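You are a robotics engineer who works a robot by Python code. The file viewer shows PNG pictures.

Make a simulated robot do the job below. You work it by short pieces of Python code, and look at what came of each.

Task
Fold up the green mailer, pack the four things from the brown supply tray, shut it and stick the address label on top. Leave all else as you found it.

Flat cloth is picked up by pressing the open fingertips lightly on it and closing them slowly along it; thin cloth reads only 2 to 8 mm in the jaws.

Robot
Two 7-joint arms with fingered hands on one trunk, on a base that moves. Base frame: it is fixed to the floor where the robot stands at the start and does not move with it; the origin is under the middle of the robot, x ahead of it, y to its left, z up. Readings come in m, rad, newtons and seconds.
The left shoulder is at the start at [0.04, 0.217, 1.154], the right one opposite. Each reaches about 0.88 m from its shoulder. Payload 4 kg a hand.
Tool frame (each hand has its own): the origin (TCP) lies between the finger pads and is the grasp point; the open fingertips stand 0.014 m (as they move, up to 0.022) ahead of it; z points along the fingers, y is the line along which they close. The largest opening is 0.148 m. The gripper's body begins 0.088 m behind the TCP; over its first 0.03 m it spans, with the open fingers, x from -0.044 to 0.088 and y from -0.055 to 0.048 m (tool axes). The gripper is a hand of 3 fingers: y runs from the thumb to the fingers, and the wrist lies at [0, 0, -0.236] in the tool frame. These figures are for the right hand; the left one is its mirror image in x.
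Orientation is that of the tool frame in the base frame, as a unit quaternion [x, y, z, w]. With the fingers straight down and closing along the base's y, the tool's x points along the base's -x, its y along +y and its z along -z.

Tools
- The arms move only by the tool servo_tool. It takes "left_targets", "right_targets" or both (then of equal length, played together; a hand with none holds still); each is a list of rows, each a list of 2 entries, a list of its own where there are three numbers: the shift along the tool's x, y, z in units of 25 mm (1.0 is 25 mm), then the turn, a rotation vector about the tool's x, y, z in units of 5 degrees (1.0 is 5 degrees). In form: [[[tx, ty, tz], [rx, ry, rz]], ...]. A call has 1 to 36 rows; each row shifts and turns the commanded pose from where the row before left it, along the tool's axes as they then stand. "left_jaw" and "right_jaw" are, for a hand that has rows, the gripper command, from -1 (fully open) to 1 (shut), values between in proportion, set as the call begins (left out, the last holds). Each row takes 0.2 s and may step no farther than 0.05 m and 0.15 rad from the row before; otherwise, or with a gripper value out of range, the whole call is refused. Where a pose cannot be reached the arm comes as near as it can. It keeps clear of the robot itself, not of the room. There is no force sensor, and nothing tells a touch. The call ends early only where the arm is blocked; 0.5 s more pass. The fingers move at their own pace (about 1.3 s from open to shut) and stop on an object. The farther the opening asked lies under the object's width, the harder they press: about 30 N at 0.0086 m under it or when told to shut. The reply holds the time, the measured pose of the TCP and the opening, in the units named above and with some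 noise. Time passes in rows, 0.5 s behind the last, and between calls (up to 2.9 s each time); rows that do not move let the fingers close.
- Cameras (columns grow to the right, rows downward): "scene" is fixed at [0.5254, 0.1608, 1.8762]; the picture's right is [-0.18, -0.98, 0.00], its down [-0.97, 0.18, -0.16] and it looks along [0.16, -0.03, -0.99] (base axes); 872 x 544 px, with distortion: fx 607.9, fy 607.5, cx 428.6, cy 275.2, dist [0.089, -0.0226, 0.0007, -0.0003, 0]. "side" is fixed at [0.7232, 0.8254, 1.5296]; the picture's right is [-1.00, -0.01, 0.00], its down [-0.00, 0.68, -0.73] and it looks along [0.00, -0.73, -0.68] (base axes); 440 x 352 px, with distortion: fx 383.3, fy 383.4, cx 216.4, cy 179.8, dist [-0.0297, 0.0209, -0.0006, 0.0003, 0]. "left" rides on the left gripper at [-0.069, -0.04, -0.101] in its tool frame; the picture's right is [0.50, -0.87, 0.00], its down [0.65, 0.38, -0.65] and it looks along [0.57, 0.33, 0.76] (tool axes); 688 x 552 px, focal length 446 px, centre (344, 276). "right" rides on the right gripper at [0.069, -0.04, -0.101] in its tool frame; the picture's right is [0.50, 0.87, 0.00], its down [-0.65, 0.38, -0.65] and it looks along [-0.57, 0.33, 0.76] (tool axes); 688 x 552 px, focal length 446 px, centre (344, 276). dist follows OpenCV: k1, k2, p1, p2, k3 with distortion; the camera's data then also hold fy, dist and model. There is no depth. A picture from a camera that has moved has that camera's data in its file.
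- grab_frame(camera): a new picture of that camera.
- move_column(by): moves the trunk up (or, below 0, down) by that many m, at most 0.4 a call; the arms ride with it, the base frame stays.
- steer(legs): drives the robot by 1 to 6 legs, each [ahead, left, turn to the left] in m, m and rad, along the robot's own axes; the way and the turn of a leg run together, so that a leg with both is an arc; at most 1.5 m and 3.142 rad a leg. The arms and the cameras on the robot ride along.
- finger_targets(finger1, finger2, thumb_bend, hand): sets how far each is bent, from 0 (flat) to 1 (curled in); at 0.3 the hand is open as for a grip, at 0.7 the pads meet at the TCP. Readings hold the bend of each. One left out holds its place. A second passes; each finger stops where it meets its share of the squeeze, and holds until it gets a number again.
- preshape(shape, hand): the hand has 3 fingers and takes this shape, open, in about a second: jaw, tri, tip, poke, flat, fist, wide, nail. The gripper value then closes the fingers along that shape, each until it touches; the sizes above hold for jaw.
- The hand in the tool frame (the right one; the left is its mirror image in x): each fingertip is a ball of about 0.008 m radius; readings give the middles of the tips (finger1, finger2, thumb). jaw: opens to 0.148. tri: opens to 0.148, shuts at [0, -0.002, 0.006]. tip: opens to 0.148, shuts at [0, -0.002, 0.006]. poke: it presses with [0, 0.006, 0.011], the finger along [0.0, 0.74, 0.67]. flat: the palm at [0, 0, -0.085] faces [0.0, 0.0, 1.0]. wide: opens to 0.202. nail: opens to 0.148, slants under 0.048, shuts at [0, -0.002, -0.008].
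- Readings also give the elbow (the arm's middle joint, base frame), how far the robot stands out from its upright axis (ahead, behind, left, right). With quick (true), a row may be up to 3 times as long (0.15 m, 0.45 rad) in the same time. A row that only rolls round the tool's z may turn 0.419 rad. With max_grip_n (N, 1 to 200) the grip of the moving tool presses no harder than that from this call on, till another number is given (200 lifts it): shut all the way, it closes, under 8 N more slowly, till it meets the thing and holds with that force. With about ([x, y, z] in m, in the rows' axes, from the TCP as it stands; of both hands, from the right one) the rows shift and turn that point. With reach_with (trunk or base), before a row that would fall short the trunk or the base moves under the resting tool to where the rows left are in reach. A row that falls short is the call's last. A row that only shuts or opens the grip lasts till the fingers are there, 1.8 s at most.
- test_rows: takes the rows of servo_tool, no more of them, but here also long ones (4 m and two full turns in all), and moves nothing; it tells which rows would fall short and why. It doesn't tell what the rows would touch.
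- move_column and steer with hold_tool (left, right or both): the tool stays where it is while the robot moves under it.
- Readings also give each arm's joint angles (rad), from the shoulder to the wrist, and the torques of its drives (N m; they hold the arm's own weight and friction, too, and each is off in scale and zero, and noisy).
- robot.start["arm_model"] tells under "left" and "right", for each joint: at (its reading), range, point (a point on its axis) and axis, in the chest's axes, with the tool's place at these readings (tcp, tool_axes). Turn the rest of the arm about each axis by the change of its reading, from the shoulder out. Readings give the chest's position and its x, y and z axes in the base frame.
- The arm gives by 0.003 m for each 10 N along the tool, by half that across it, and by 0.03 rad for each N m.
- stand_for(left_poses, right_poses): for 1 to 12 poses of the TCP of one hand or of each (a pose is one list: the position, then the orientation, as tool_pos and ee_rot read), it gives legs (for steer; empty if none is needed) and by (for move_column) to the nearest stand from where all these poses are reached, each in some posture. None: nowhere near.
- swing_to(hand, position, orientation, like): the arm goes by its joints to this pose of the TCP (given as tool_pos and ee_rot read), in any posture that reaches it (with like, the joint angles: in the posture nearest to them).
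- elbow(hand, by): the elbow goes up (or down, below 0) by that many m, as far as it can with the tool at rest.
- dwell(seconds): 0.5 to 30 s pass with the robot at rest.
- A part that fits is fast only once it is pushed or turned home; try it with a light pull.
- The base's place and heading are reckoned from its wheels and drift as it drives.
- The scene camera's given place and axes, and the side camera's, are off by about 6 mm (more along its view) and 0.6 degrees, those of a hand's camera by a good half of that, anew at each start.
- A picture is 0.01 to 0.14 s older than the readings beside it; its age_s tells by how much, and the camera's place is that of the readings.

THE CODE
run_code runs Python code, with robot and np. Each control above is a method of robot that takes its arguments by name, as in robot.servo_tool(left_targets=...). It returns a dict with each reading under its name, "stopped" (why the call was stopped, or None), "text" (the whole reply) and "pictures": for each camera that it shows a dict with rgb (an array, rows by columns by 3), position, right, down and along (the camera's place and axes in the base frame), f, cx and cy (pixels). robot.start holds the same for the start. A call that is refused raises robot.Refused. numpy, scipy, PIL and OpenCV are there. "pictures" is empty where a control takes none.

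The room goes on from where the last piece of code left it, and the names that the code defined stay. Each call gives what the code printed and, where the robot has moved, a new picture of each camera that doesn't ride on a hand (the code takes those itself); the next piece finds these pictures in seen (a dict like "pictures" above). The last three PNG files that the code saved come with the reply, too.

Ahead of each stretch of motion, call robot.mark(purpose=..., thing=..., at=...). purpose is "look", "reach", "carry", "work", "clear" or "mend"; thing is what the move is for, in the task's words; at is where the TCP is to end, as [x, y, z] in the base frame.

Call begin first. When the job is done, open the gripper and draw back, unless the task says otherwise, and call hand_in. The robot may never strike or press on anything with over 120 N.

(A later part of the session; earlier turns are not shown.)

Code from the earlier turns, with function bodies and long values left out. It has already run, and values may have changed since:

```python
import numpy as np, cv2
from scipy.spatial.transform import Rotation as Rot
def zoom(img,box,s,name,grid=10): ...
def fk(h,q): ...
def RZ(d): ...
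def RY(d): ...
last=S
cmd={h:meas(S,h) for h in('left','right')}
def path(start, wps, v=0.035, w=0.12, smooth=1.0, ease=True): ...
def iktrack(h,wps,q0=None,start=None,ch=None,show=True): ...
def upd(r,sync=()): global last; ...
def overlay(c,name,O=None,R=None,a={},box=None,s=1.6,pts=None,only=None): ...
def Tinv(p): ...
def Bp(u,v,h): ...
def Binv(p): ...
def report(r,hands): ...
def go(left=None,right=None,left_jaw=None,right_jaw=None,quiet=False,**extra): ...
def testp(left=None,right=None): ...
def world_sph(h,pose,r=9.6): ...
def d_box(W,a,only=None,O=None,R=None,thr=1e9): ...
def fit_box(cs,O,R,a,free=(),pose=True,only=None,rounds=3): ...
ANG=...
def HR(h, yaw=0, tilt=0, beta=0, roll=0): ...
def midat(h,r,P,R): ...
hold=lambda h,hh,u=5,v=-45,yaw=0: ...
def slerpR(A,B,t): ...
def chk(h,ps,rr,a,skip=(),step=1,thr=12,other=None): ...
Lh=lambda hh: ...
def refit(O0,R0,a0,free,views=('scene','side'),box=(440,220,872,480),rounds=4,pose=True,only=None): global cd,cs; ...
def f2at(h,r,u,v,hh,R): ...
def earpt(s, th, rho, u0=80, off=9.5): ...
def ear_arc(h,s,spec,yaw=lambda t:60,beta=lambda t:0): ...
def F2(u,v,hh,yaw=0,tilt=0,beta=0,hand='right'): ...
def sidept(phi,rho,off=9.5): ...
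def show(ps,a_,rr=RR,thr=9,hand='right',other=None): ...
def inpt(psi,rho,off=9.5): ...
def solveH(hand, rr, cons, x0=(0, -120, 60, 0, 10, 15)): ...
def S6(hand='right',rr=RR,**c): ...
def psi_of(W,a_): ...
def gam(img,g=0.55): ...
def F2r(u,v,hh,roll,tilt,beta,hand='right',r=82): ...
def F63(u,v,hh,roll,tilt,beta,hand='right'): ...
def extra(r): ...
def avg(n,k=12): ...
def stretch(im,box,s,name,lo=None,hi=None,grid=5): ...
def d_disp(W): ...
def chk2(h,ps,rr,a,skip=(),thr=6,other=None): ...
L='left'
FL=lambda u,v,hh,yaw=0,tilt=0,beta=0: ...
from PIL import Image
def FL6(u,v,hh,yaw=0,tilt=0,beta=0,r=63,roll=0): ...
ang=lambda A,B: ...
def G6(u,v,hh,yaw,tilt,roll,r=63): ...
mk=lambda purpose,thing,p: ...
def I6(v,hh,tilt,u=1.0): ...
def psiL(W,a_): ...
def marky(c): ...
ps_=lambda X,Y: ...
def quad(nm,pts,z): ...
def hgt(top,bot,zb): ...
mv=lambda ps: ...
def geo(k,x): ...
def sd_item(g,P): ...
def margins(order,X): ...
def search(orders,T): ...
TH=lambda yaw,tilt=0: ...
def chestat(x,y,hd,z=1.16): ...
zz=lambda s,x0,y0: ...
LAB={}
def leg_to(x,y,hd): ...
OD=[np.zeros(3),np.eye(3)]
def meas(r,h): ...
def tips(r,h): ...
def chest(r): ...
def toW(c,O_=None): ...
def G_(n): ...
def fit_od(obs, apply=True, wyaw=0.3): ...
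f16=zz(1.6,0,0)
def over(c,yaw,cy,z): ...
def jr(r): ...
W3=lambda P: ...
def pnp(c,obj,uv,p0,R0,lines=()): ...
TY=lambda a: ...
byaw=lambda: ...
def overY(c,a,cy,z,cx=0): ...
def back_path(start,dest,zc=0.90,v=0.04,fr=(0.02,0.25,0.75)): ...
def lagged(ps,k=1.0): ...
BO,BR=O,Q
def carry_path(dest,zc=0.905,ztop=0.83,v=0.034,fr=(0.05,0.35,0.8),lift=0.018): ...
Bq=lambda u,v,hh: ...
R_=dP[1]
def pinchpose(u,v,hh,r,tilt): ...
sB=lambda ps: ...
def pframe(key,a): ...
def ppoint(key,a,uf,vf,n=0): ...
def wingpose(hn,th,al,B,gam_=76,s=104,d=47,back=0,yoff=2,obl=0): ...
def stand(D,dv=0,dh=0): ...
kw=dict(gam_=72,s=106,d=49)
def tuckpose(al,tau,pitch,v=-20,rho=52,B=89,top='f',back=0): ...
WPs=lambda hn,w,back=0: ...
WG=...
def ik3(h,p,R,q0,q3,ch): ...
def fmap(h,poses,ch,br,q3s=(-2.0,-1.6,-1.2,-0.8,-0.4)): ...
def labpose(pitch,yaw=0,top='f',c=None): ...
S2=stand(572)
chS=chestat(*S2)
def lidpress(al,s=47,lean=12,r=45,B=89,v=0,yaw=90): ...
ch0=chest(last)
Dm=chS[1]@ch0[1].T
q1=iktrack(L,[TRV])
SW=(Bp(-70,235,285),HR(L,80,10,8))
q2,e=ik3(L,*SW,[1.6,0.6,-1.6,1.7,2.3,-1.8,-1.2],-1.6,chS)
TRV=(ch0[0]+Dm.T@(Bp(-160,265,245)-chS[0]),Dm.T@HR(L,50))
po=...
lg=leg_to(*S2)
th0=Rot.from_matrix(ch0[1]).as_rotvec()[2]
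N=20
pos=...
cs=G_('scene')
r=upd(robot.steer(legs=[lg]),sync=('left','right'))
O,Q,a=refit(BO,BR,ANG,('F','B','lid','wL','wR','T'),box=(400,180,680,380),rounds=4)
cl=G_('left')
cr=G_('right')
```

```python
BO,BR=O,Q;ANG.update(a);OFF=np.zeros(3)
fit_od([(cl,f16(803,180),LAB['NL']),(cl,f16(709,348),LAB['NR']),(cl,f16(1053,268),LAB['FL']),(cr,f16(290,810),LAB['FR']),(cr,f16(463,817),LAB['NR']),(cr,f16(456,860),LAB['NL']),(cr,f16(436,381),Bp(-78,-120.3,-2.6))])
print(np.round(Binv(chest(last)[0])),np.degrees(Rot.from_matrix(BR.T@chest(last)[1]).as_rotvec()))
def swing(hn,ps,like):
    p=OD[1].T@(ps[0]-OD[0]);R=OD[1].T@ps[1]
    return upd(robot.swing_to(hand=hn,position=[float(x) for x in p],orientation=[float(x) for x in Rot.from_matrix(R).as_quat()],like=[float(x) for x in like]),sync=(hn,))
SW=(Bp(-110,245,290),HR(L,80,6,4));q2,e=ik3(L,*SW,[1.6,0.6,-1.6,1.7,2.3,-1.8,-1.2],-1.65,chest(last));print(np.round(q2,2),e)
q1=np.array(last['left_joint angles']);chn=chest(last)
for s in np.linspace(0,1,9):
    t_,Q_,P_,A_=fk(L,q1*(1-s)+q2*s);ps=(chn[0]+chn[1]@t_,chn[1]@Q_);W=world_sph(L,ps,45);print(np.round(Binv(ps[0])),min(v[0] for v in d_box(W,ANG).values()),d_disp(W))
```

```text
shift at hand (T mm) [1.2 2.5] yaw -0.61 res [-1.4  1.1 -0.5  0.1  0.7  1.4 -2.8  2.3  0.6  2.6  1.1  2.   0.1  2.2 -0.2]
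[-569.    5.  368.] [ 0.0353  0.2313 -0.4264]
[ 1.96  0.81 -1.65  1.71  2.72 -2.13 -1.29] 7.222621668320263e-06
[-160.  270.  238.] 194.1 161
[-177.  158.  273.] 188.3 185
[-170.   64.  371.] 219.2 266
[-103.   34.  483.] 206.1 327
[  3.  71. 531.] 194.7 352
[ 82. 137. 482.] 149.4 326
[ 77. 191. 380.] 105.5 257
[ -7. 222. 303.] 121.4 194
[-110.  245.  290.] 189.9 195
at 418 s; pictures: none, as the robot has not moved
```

```python
SW=(Bp(-100,235,290),BR@RY(-8)@BR.T@HR(L,80,0,0));q2,e=ik3(L,*SW,[1.6,0.6,-1.6,1.7,2.3,-1.8,-1.2],-1.65,chest(last));print(np.round(q2,2),e)
mk('reach','green mailer (left wing of the lid)',WPs(L,WG[0])[0][0])
try:
    r=swing(L,SW,q2);print(extra(r),r['time']);cmd[L]=meas(r,L);report(r,[L,'right']);print(np.round(Binv(cmd[L][0])))
except robot.Refused as ex: print('refused',ex)
```

```text
[ 1.99  0.82 -1.65  1.9   2.46 -2.   -1.22] 1.0789691339410593e-05
[] 425.2
left T [0.4752 0.3554 1.0705] lag mm(T) [0. 0. 0.] deg [0. 0. 0.] w 0.0722 q [ 2.01  0.82 -1.65  1.92  2.47 -2.   -1.2 ]
right T [ 0.518  -0.1138  0.9511] lag mm(T) [0.1 1.8 0.7] deg [-0.  0. -0.] w 0.0735 q [ 1.95  0.84 -1.95  2.01  2.26 -1.66 -1.02]
[-99. 236. 290.]
at 425 s; pictures: scene, side
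```

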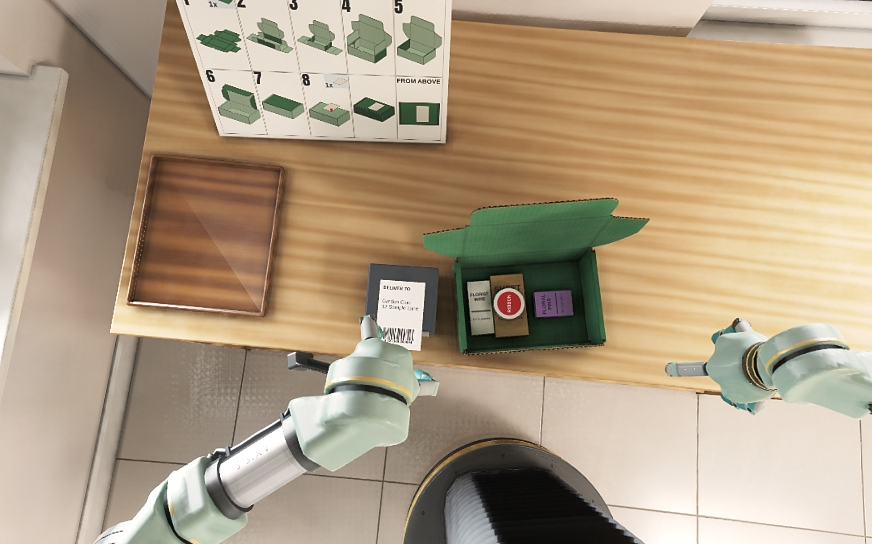

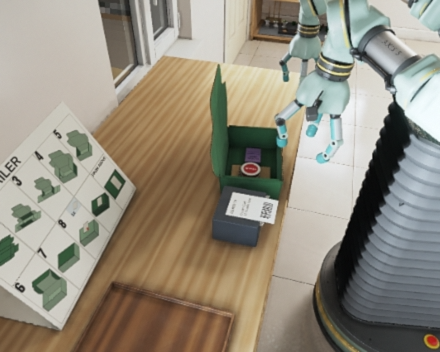

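```python
WG[0]=(0,ANG['lid']+ANG['B']-90,ANG['B'],14)
def WPs(hn,w,back=0,yoff=2): return wingpose(hn,*w[:3],obl=w[3],back=back,yoff=yoff,**kw)
PRE={hn:WPs(hn,WG[0],52,7)[0] for hn in(L,'right')}
up=lambda ps,d:(ps[0]+BR@np.array(d)/1000,ps[1])
pl=path(cmd[L],[up(PRE[L],(-25,10,25)),(*PRE[L],0.015)],0.03,0.1,smooth=2)
pr=path(cmd['right'],[(Bp(-30,-225,240),slerpR(cmd['right'][1],PRE['right'][1],0.6)),up(PRE['right'],(-20,-10,22)),(*PRE['right'],0.015)],0.03,0.1,smooth=2)
chk(L,pl,(30,30,30),ANG,thr=12);chk('right',pr,(30,30,30),ANG,thr=12)
print(len(pl),len(pr),testp(pl,pr))
full=lambda hn:path(PRE[hn],[WPs(hn,w)[0] for w in WG],0.03,0.14)
fl,fr=full(L),full('right');print(len(fl),testp(pl+[pl[-1]]*(len(pr)-len(pl))+fl,pr+[pr[-1]]*(len(pl)-len(pr))+fr))
```

```text
10 12 every row is in reach
21 every row is in reach
at 425 s; pictures: scene, side
```

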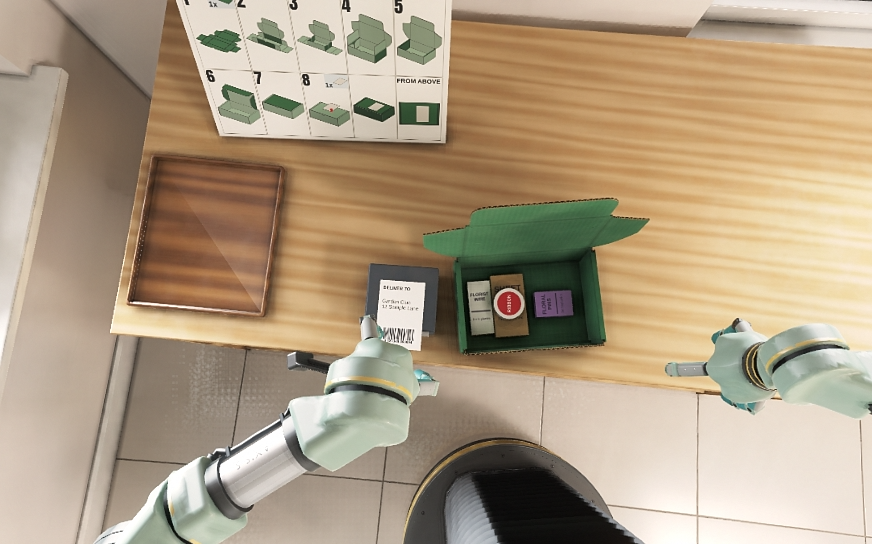

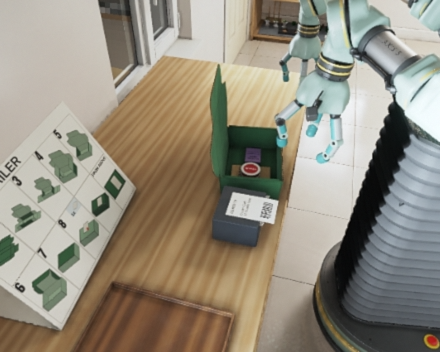

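```python
import inspect
cs=G_('scene');cd=G_('side')
Image.fromarray(cs['rgb']).save('s.png')
overlay(cs,'a.png',BO,BR,ANG,box=(330,100,760,420),s=2.4)
zoom(cd['rgb'],(0,0,440,352),2.2,'d.png',grid=20)
```

```text
at 425 s; pictures: s.png, a.png, d.png
```

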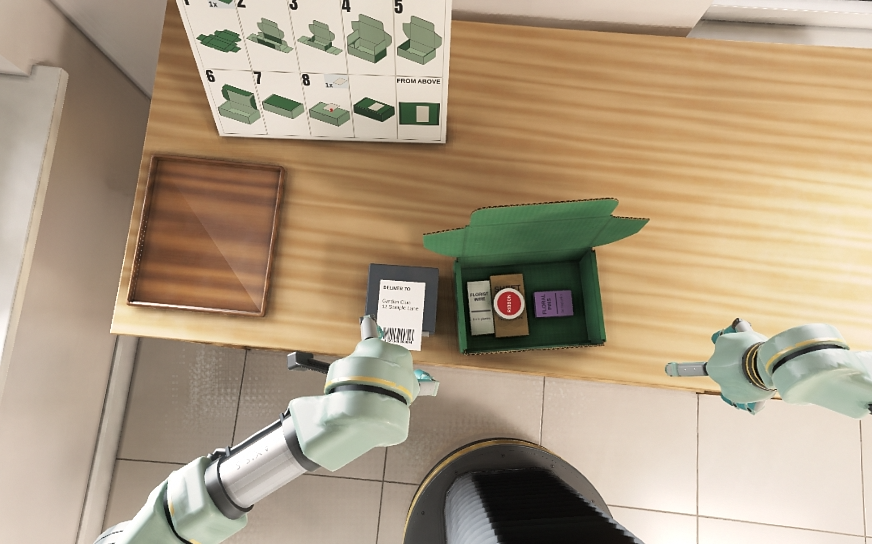

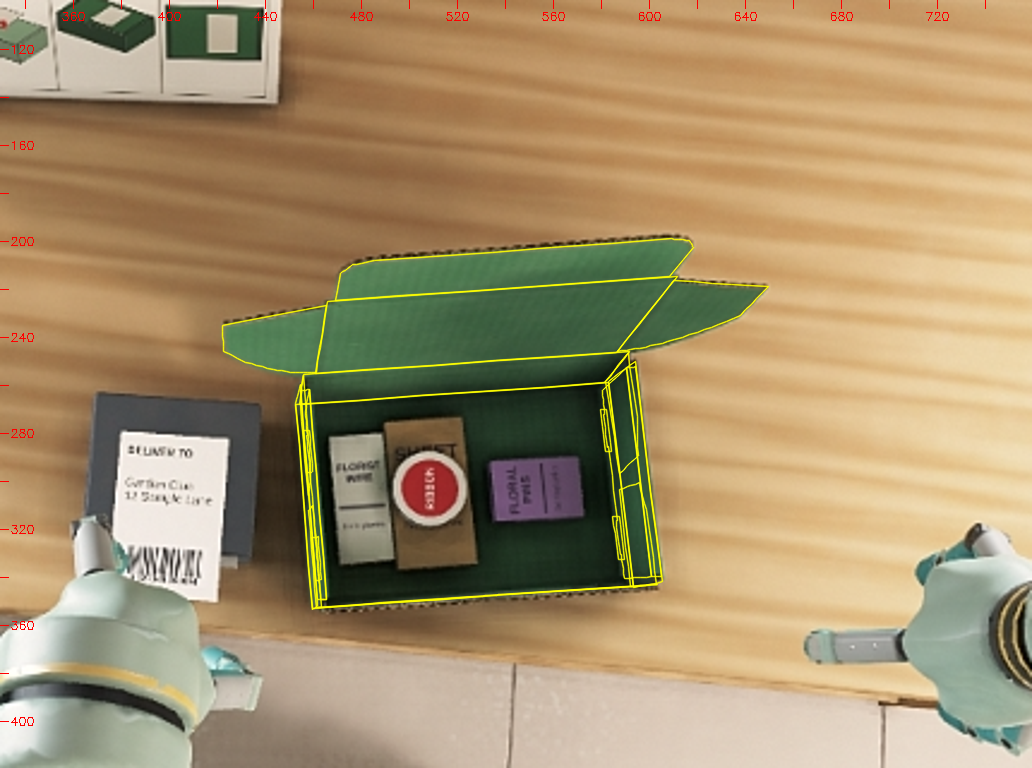

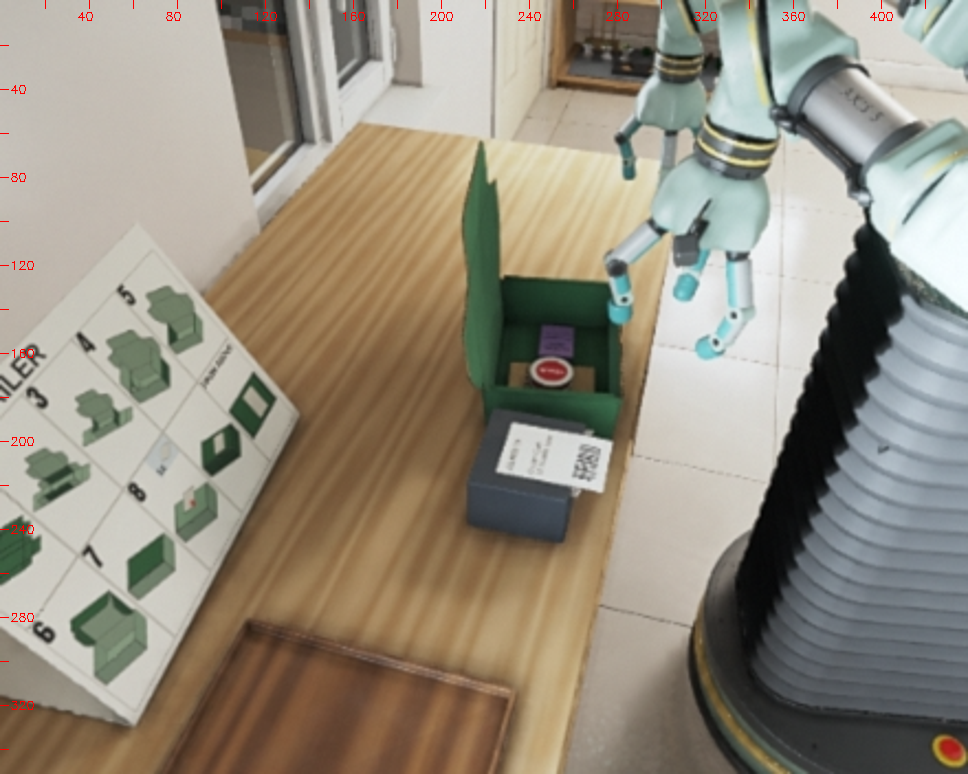

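```python
print(np.round(Binv(pl[0][0])),np.round(Binv(cmd[L][0])),np.round(Binv(pr[0][0])),np.round(Binv(cmd['right'][0])))
print(testp(pl,pr))
mk('reach','the two wings of the mailer lid',PRE[L][0])
r=go(pl,pr,left_jaw=jr(28),right_jaw=jr(28))
for h in(L,'right'): print(h,np.round(Binv(tips(last,h)),1) if False else [np.round(Binv(t),1) for t in tips(last,h)],last[h+'_finger_bends'] if h+'_finger_bends' in last else '')
cl=G_('left');cr=G_('right');cs=G_('scene')
overlay(cl,'l.png',BO,BR,ANG,s=1.5);overlay(cr,'r.png',BO,BR,ANG,s=1.5)
overlay(cs,'a.png',BO,BR,ANG,box=(330,100,760,420),s=2.4)
```

```text
[-91. 233. 288.] [-99. 236. 290.] [-125. -235.  174.] [-132. -236.  169.]
every row is in reach
TEXT ["left joints allow a turn about the tool's z of: [1.222, -5.411]", "right joints allow a turn about the tool's z of: [5.411, -1.047]"]
left T [0.6592 0.3215 1.013 ] lag mm(T) [-3.1 -0.6  0.3] deg [ 0.1  0.  -0.2] w 0.0395 q [ 1.62  0.52 -1.36  1.14  2.23 -1.8  -1.89]
right T [ 0.7197 -0.0193  1.0117] lag mm(T) [ 2.2 -0.1 -1. ] deg [-0.2 -0.  -0.1] w 0.0393 q [ 1.71  0.52 -1.56  1.09  2.32 -1.67 -2.01]
left [array([ 63.9, 193. , 217.4]), array([ 65. , 147.5, 231.8]), array([105.9, 172.9, 229.9])] 
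right [array([  69.3, -192.6,  215.4]), array([  70.3, -146.9,  230.8]), array([ 112.2, -173.9,  228.2])]
at 428 s; pictures: scene, side, l.png, r.png, a.png
```

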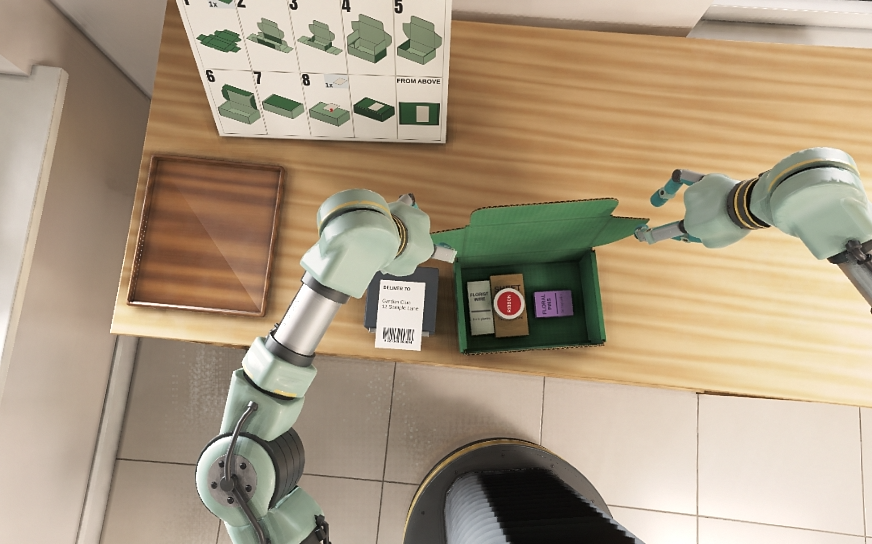

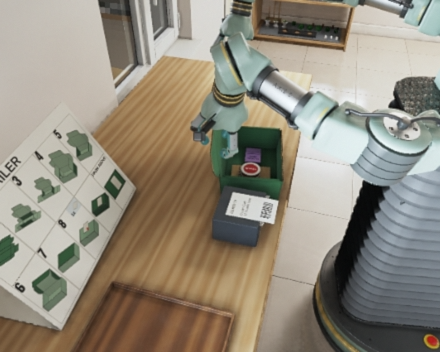

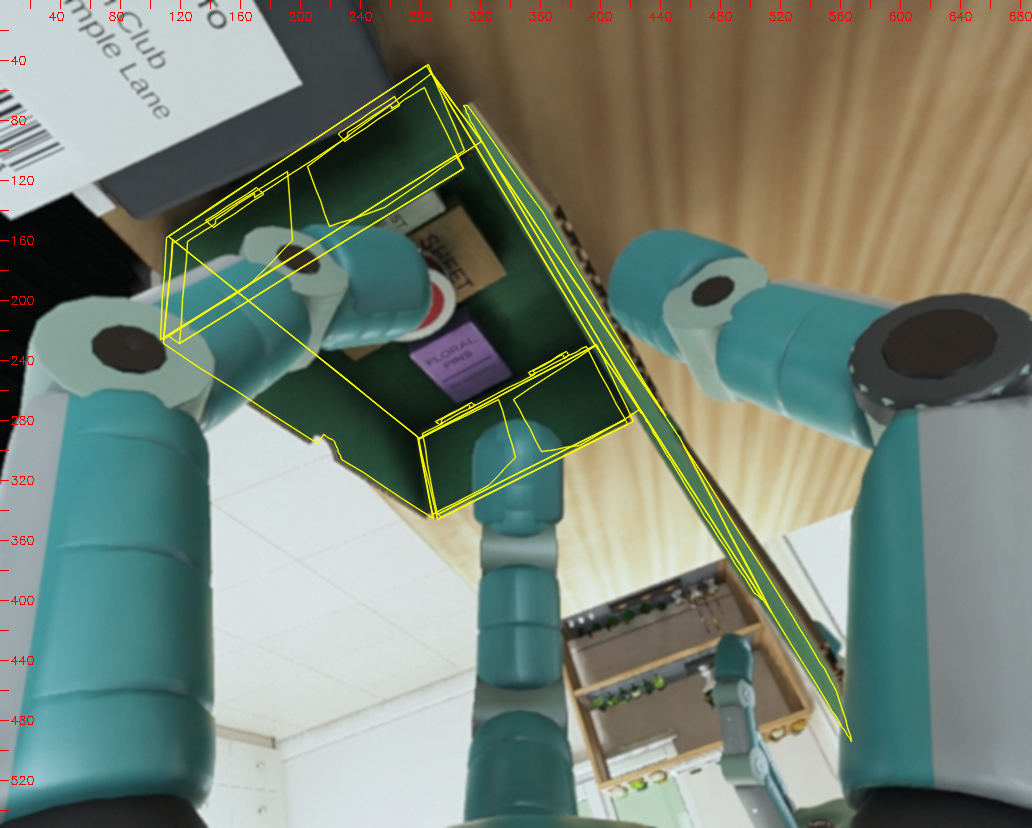

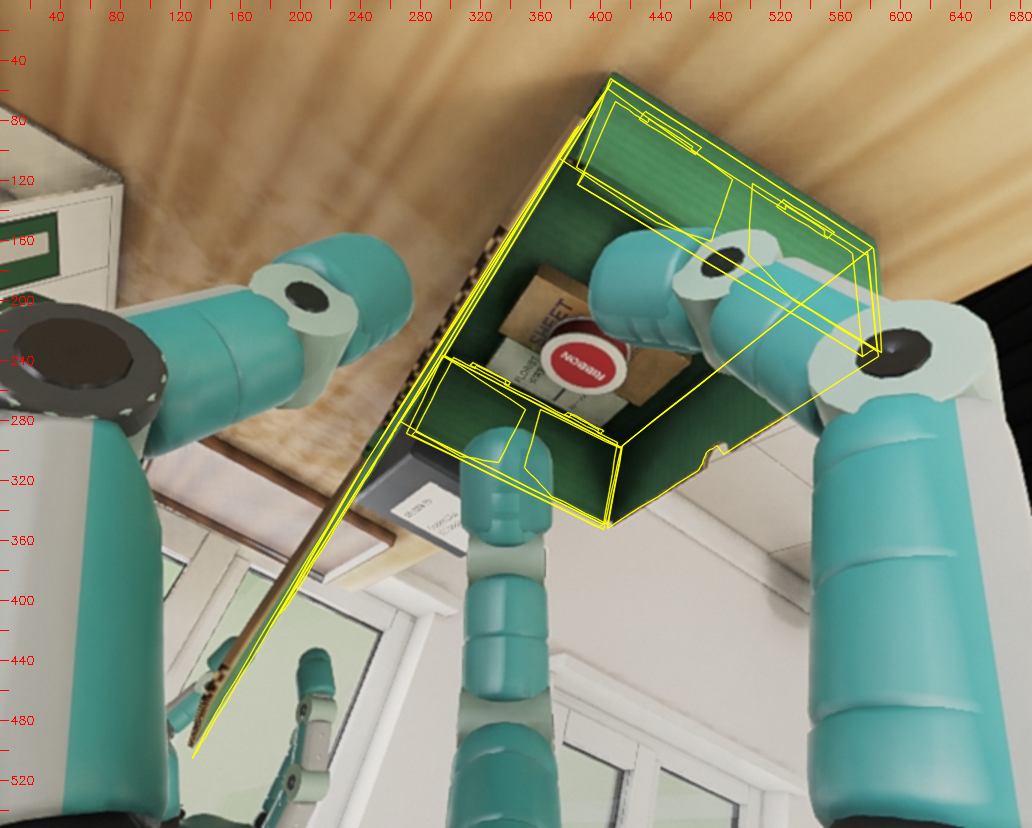

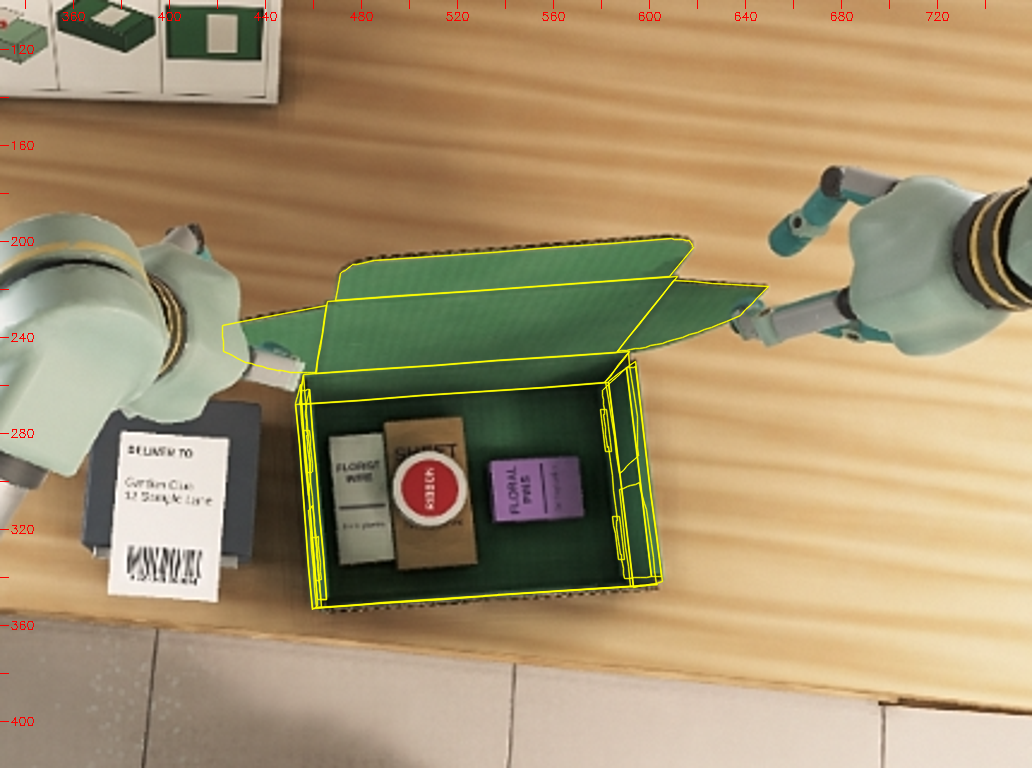

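```python
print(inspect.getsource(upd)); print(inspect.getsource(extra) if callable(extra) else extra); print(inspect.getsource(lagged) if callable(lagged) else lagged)
def inw(hn,P,a):
    o,R=pframe('wL' if hn==L else 'wR',a);x=(np.array(P)-o)@R*1000;x[...,0]-=150;x[...,1]=abs(x[...,1])-107;return np.round(x,1)
for hn in(L,'right'):
    g,a=WPs(hn,WG[0],0,5)
    print(hn,'now (s,d,n)',inw(hn,tips(last,hn),a).tolist())
    lag=meas(last,hn)[0]-cmd[hn][0]
    for t in(0.33,0.66,1):
        p=PRE[hn][0]*(1-t)+g[0]*t+lag
        print('  ',t,inw(hn,p+np.array(last[hn+'_fingertips'])@g[1].T,a).tolist())
print([k for k in last.keys()])
```

```text
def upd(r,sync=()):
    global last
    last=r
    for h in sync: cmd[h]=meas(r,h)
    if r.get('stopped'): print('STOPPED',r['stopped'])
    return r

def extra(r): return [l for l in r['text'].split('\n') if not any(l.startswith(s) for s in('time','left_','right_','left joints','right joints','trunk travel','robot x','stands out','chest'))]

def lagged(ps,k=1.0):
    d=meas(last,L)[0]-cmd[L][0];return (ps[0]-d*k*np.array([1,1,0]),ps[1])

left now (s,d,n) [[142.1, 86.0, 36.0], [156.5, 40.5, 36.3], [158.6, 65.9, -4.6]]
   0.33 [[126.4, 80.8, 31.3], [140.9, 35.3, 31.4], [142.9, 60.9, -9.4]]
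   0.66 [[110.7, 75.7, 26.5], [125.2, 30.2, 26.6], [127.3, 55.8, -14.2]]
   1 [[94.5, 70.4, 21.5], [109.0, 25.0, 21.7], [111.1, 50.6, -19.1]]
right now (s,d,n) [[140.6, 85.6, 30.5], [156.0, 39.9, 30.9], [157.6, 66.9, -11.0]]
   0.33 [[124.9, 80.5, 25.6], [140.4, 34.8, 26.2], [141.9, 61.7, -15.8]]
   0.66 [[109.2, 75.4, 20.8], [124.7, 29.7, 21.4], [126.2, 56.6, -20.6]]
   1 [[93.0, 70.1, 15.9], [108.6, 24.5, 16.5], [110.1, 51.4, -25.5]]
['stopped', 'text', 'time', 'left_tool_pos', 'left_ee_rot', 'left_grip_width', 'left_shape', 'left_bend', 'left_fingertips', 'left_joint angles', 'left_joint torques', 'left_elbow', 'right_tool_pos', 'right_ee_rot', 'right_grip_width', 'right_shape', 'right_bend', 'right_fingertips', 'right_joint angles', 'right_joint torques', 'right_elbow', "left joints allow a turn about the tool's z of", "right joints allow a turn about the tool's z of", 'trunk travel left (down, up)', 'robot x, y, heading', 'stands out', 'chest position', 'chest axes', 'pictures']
at 428 s; pictures: none, as the robot has not moved
```

```python
gl=WPs(L,WG[0],0,4)[0];gr=WPs('right',WG[0],0,5)[0]
mid=lambda a,b,t:(a[0]*(1-t)+b[0]*t,slerpR(a[1],b[1],t))
pl=path(cmd[L],[up(mid(PRE[L],gl,0.4),(4,0,0)),up(gl,(1,0,0))],v=0.012,smooth=0.8)
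pr=path(cmd['right'],[mid(PRE['right'],gr,0.4),gr],v=0.012,smooth=0.8)
mk('reach','the two wings of the mailer lid',gl[0])
r=go(pl,pr)
a=WPs(L,WG[0])[1]
for hn in(L,'right'): print(hn,inw(hn,tips(last,hn),a).tolist(),last[hn+'_bend'])
cl=G_('left');cr=G_('right')
overlay(cl,'l.png',BO,BR,ANG,s=1.3,only=('lid','wL','wR','T'));overlay(cr,'r.png',BO,BR,ANG,s=1.3,only=('lid','wL','wR','T'))
```

```text
TEXT ["left joints allow a turn about the tool's z of: [1.047, -5.411]", "right joints allow a turn about the tool's z of: [5.411, -1.047]"]
left T [0.6762 0.3085 0.9649] lag mm(T) [-0.1 -0.3  0.8] deg [ 0.1  0.2 -0.2] w 0.0395 q [ 1.53  0.47 -1.35  1.08  2.13 -1.72 -1.96]
right T [ 0.7265 -0.0014  0.9653] lag mm(T) [1.8 1.  1.3] deg [-0.   0.1 -0.2] w 0.0393 q [ 1.63  0.48 -1.58  1.06  2.24 -1.57 -2.06]
left [[95.7, 70.4, 16.7], [110.1, 25.0, 17.0], [112.1, 50.4, -24.0]] [0.59, 0.59, 0.59]
right [[95.3, 69.1, 15.5], [110.9, 23.5, 16.5], [112.3, 49.9, -25.7]] [0.6, 0.59, 0.6]
at 430 s; pictures: scene, side, l.png, r.png
```

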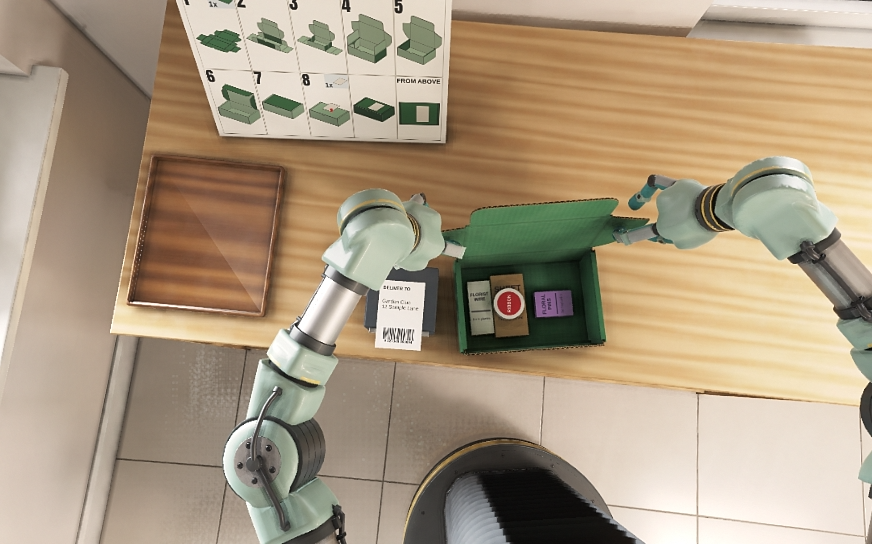

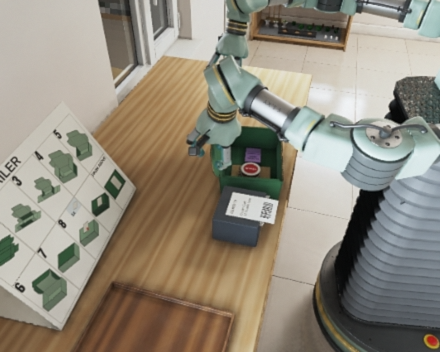

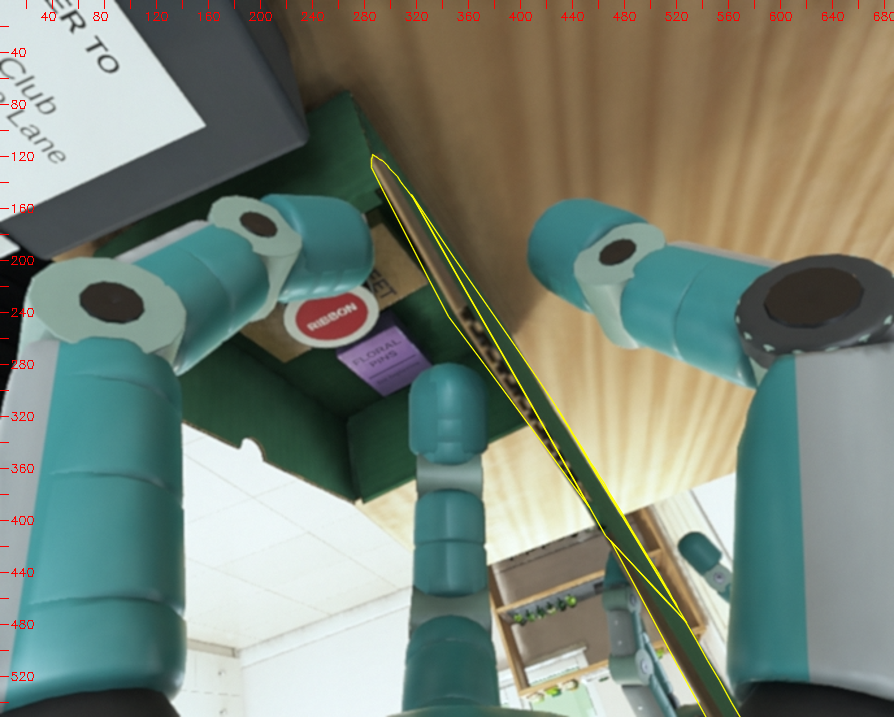

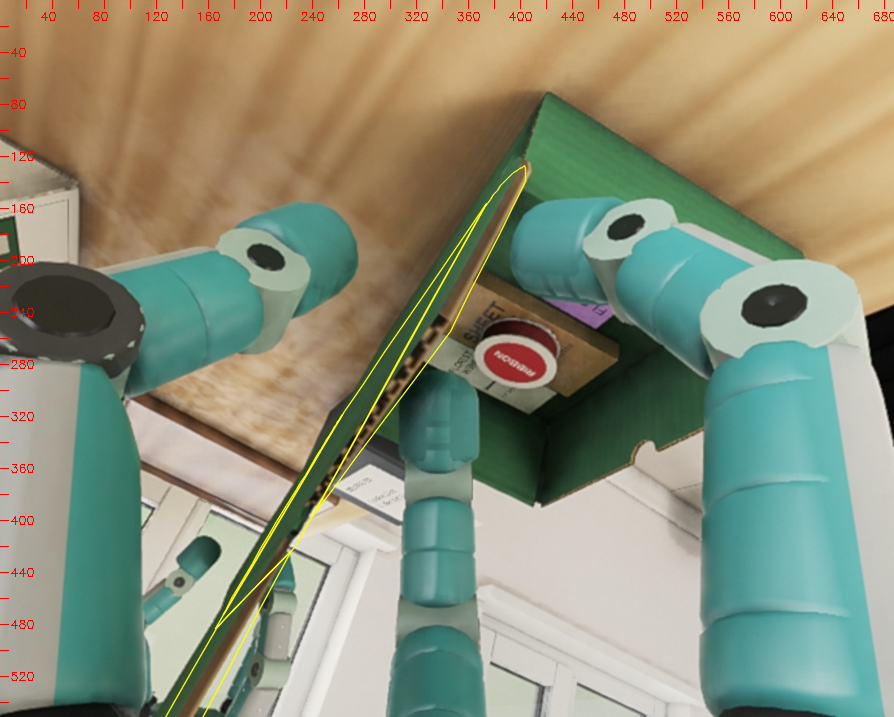

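```python
gl=WPs(L,WG[0],0,2)[0];gr=WPs('right',WG[0],0,2.5)[0]
mk('work','pinch the two wings of the mailer lid',gl[0])
r=go([gl]*4,[gr]*4,left_jaw=1,right_jaw=1,max_grip_n=10)
a=WPs(L,WG[0])[1]
for hn in(L,'right'): print(hn,inw(hn,tips(last,hn),a).tolist(),last[hn+'_bend'])
cl=G_('left');cr=G_('right')
overlay(cl,'l.png',BO,BR,ANG,s=1.3,only=('lid','wL','wR','T'));overlay(cr,'r.png',BO,BR,ANG,s=1.3,only=('lid','wL','wR','T'))
```

```text
TEXT ["left joints allow a turn about the tool's z of: [1.047, -5.411]", "right joints allow a turn about the tool's z of: [5.411, -1.047]"]
left T [0.6759 0.3081 0.964 ] lag mm(T) [-1.4 -1.1 -0.4] deg [ 0.1  0.  -0.2] w 0.002 q [ 1.53  0.47 -1.35  1.08  2.13 -1.72 -1.96]
right T [ 0.7281 -0.0021  0.9657] lag mm(T) [1.  0.1 1.4] deg [-0.   0.1 -0.2] w 0.0025 q [ 1.63  0.47 -1.57  1.05  2.25 -1.58 -2.07]
left [[100.8, 54.3, 7.3], [105.5, 40.8, 8.2], [106.8, 48.1, -9.3]] [0.69, 0.69, 0.68]
right [[102.1, 56.2, 6.2], [107.9, 40.2, 6.4], [108.5, 49.0, -10.4]] [0.68, 0.68, 0.7]
at 431 s; pictures: scene, side, l.png, r.png
```

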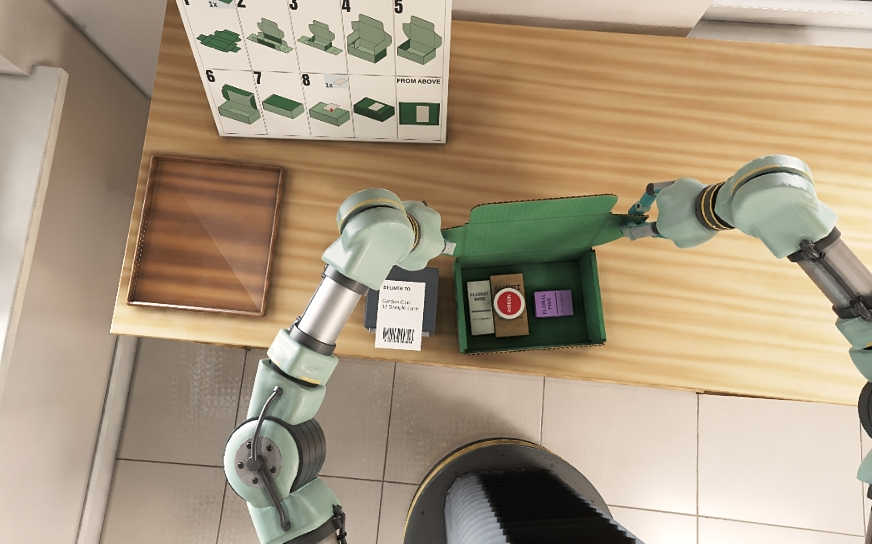

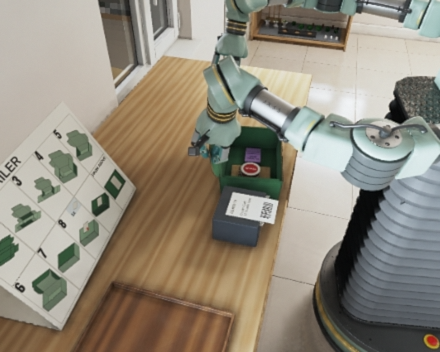

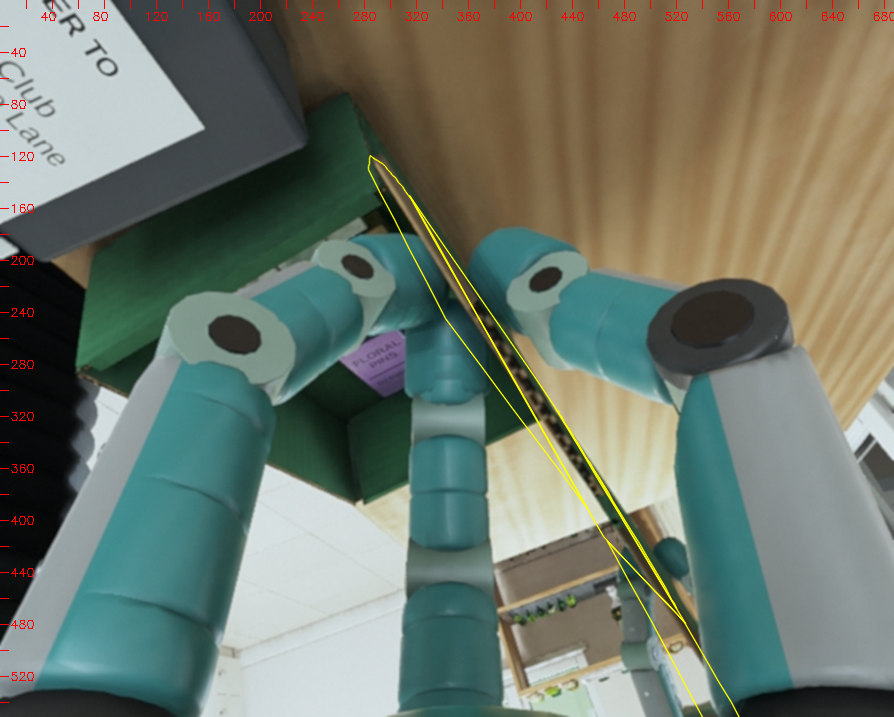

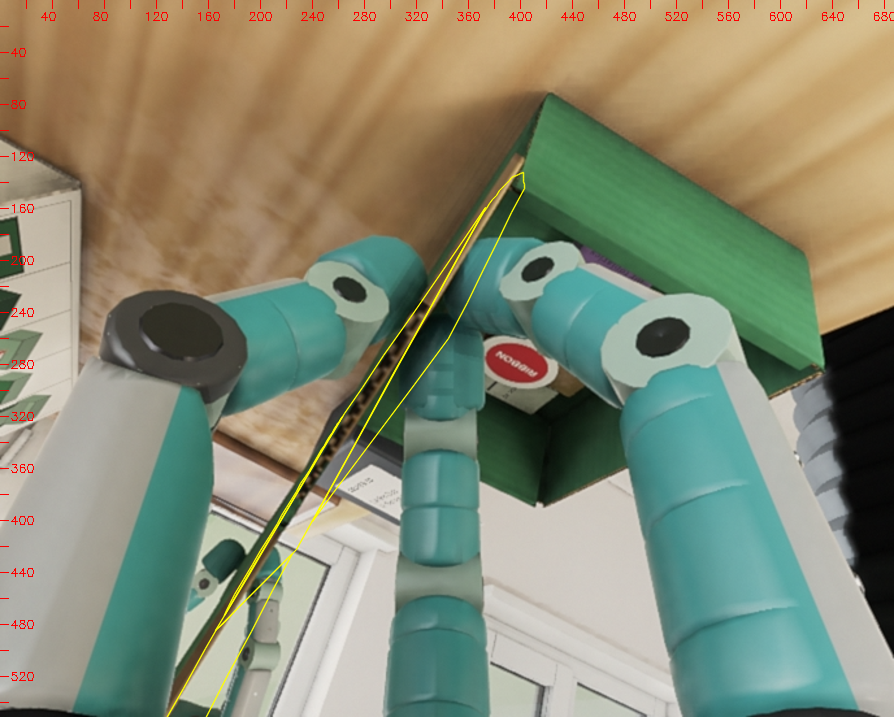

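```python
WGa=np.array([[float(x) for x in w] for w in WG])
def wat(t): return [np.interp(t,np.arange(len(WGa)),WGa[:,i]) for i in range(4)]
def wrun(t0,t1,n):
    ts=t0+(t1-t0)*(0.5-0.5*np.cos(np.linspace(0,np.pi,n+1)))[1:]*0.5+(t1-t0)*np.linspace(0,1,n+1)[1:]*0.5
    return [WPs(L,wat(t))[0] for t in ts],[WPs('right',wat(t))[0] for t in ts]
pl,pr=wrun(0,2,13)
print(testp(pl,pr))
mk('work','fold in the two wings of the mailer lid',pl[-1][0])
r=go(pl,pr)
a=WPs(L,wat(2))[1];a={**a,'wR':a['wL']}
for hn in(L,'right'): print(hn,inw(hn,tips(last,hn),a).tolist(),last[hn+'_bend'])
cl=G_('left');cr=G_('right');cs=G_('scene')
overlay(cl,'l.png',BO,BR,a,s=1.3,only=('lid','wL','wR','T','floor','F','B','rL','rR'));overlay(cr,'r.png',BO,BR,a,s=1.3,only=('lid','wL','wR','T','floor','F','B','rL','rR'))
overlay(cs,'a.png',BO,BR,a,box=(400,150,700,400),s=3)
```

```text
every row is in reach
TEXT ["left joints allow a turn about the tool's z of: [2.269, -4.189]", "right joints allow a turn about the tool's z of: [4.189, -2.269]"]
left T [0.6255 0.2817 0.9645] lag mm(T) [-1.4  0.8  0.7] deg [0.1 0.2 0.3] w 0.0024 q [ 1.66  0.58 -1.6   1.59  1.91 -1.54 -0.77]
right T [0.6715 0.0072 0.9653] lag mm(T) [ 0.6 -1.5  1.5] deg [-0.5  0.1 -0.4] w 0.0016 q [ 1.81  0.56 -1.85  1.57  1.97 -1.33 -0.87]
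left [[105.6, 57.7, 3.5], [108.0, 47.7, 5.6], [107.2, 50.7, -10.2]] [0.7, 0.71, 0.68]
right [[106.1, 55.7, 3.4], [109.4, 44.8, 5.1], [106.3, 49.5, -9.0]] [0.71, 0.71, 0.69]
at 435 s; pictures: scene, side, l.png, r.png, a.png
```

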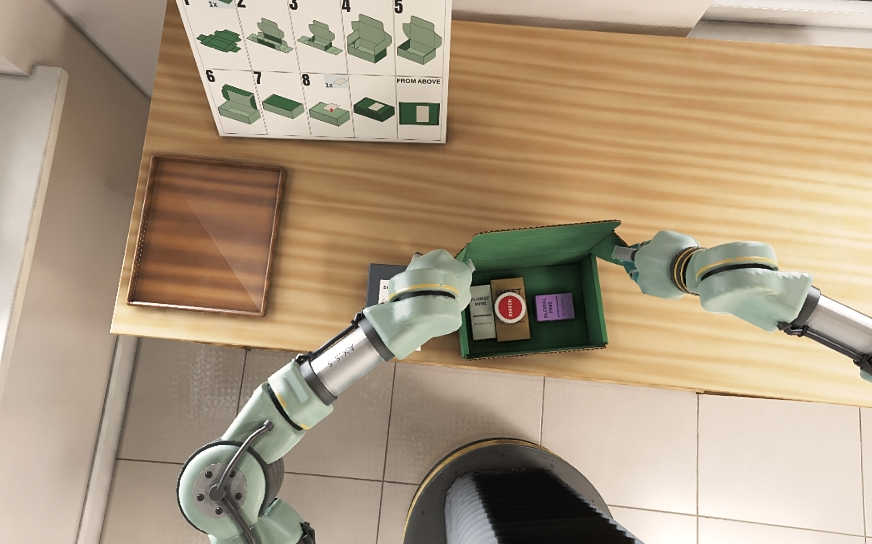

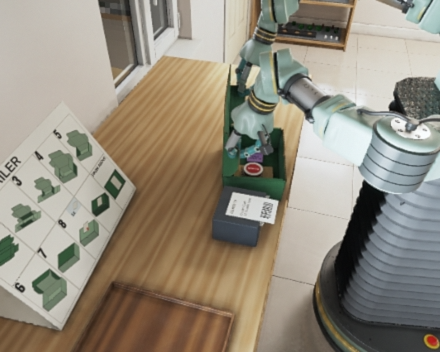

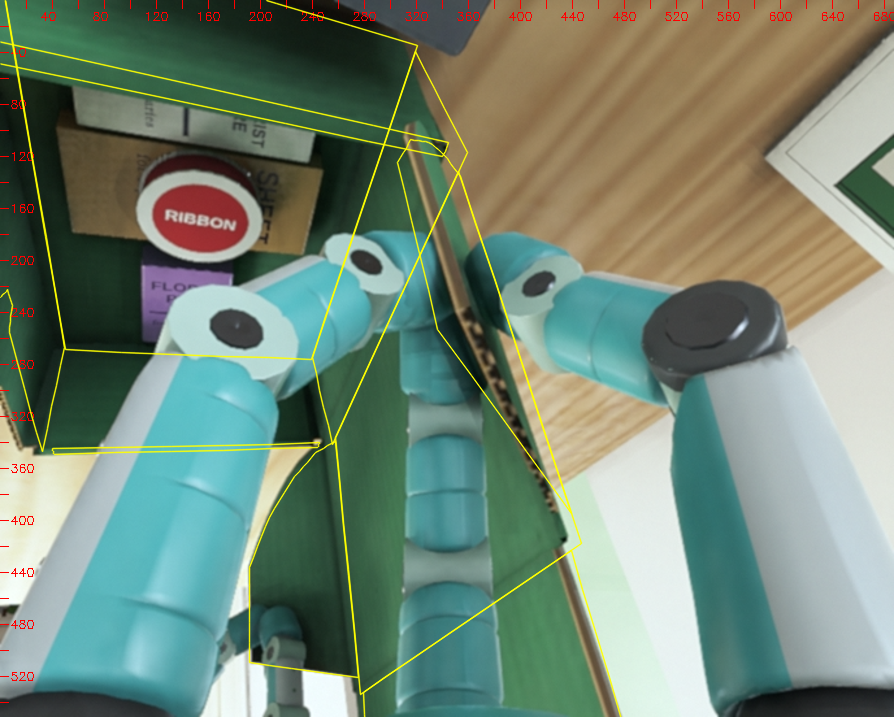

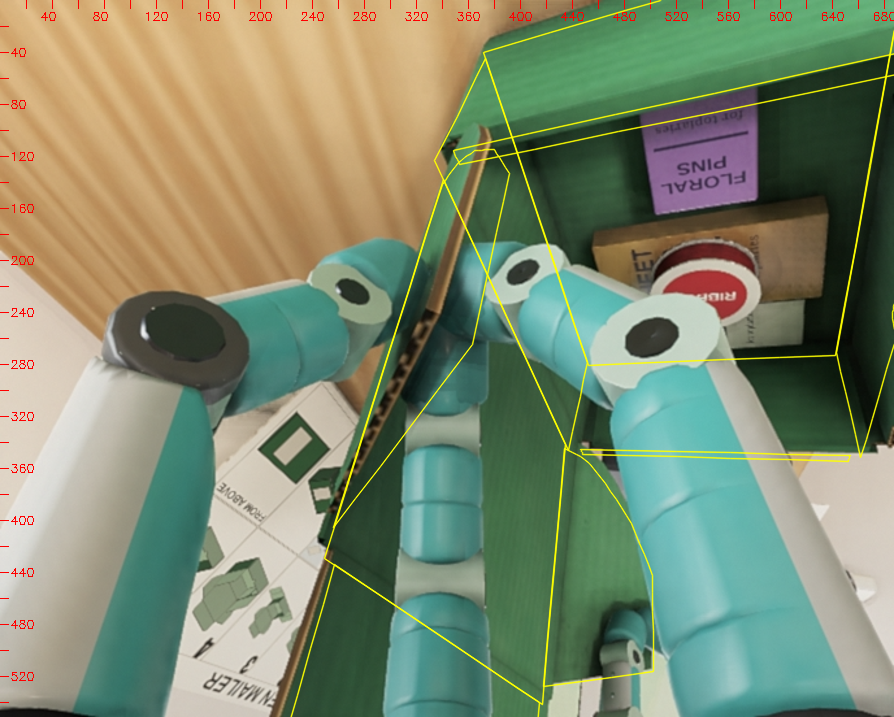

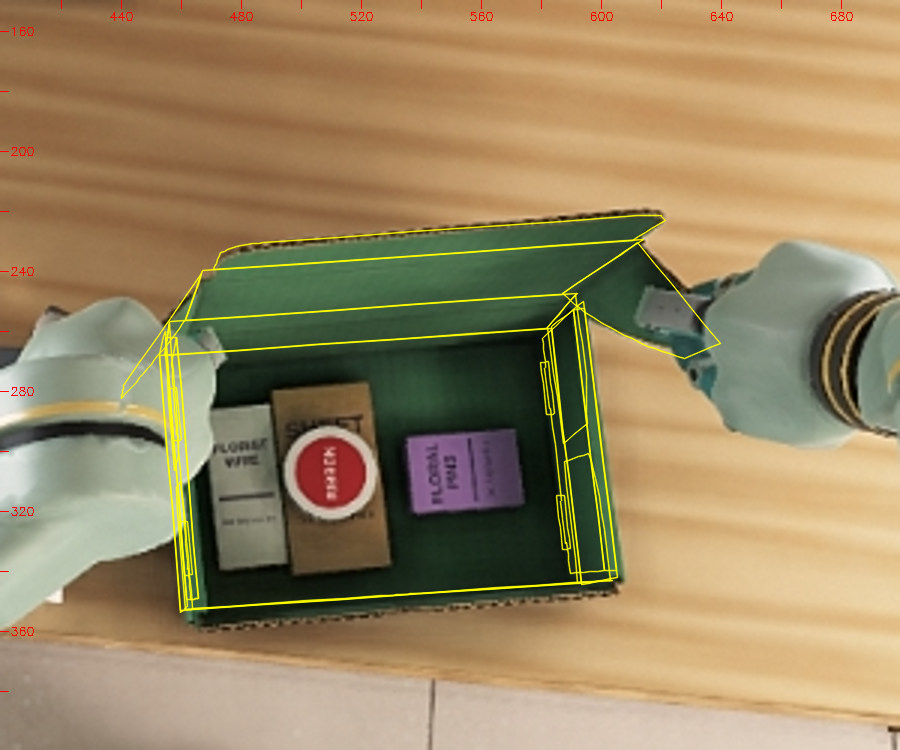

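```python
cd=G_('side')
a0={**a,'wL':45,'wR':45}
O1,R1,a1=fit_box([cs,cd],BO,BR,a0,free=('B','lid','wR','T'),rounds=4)
print(np.round(Binv(O1),1))
overlay(cs,'a.png',O1,R1,a1,box=(420,190,680,390),s=4)
overlay(cd,'d.png',O1,R1,a1,box=(190,60,330,240),s=5)
zoom(cs['rgb'],(420,190,680,390),4,'s.png')
```

```text
fit: inliers 0.60 pose [0.604 0.136 0.781] 10.34 {'B': 82.0, 'lid': 9.8, 'wR': 47.0, 'T': 0.8}
[-6.7 -1.6  0. ]
at 435 s; pictures: a.png, d.png, s.png
```

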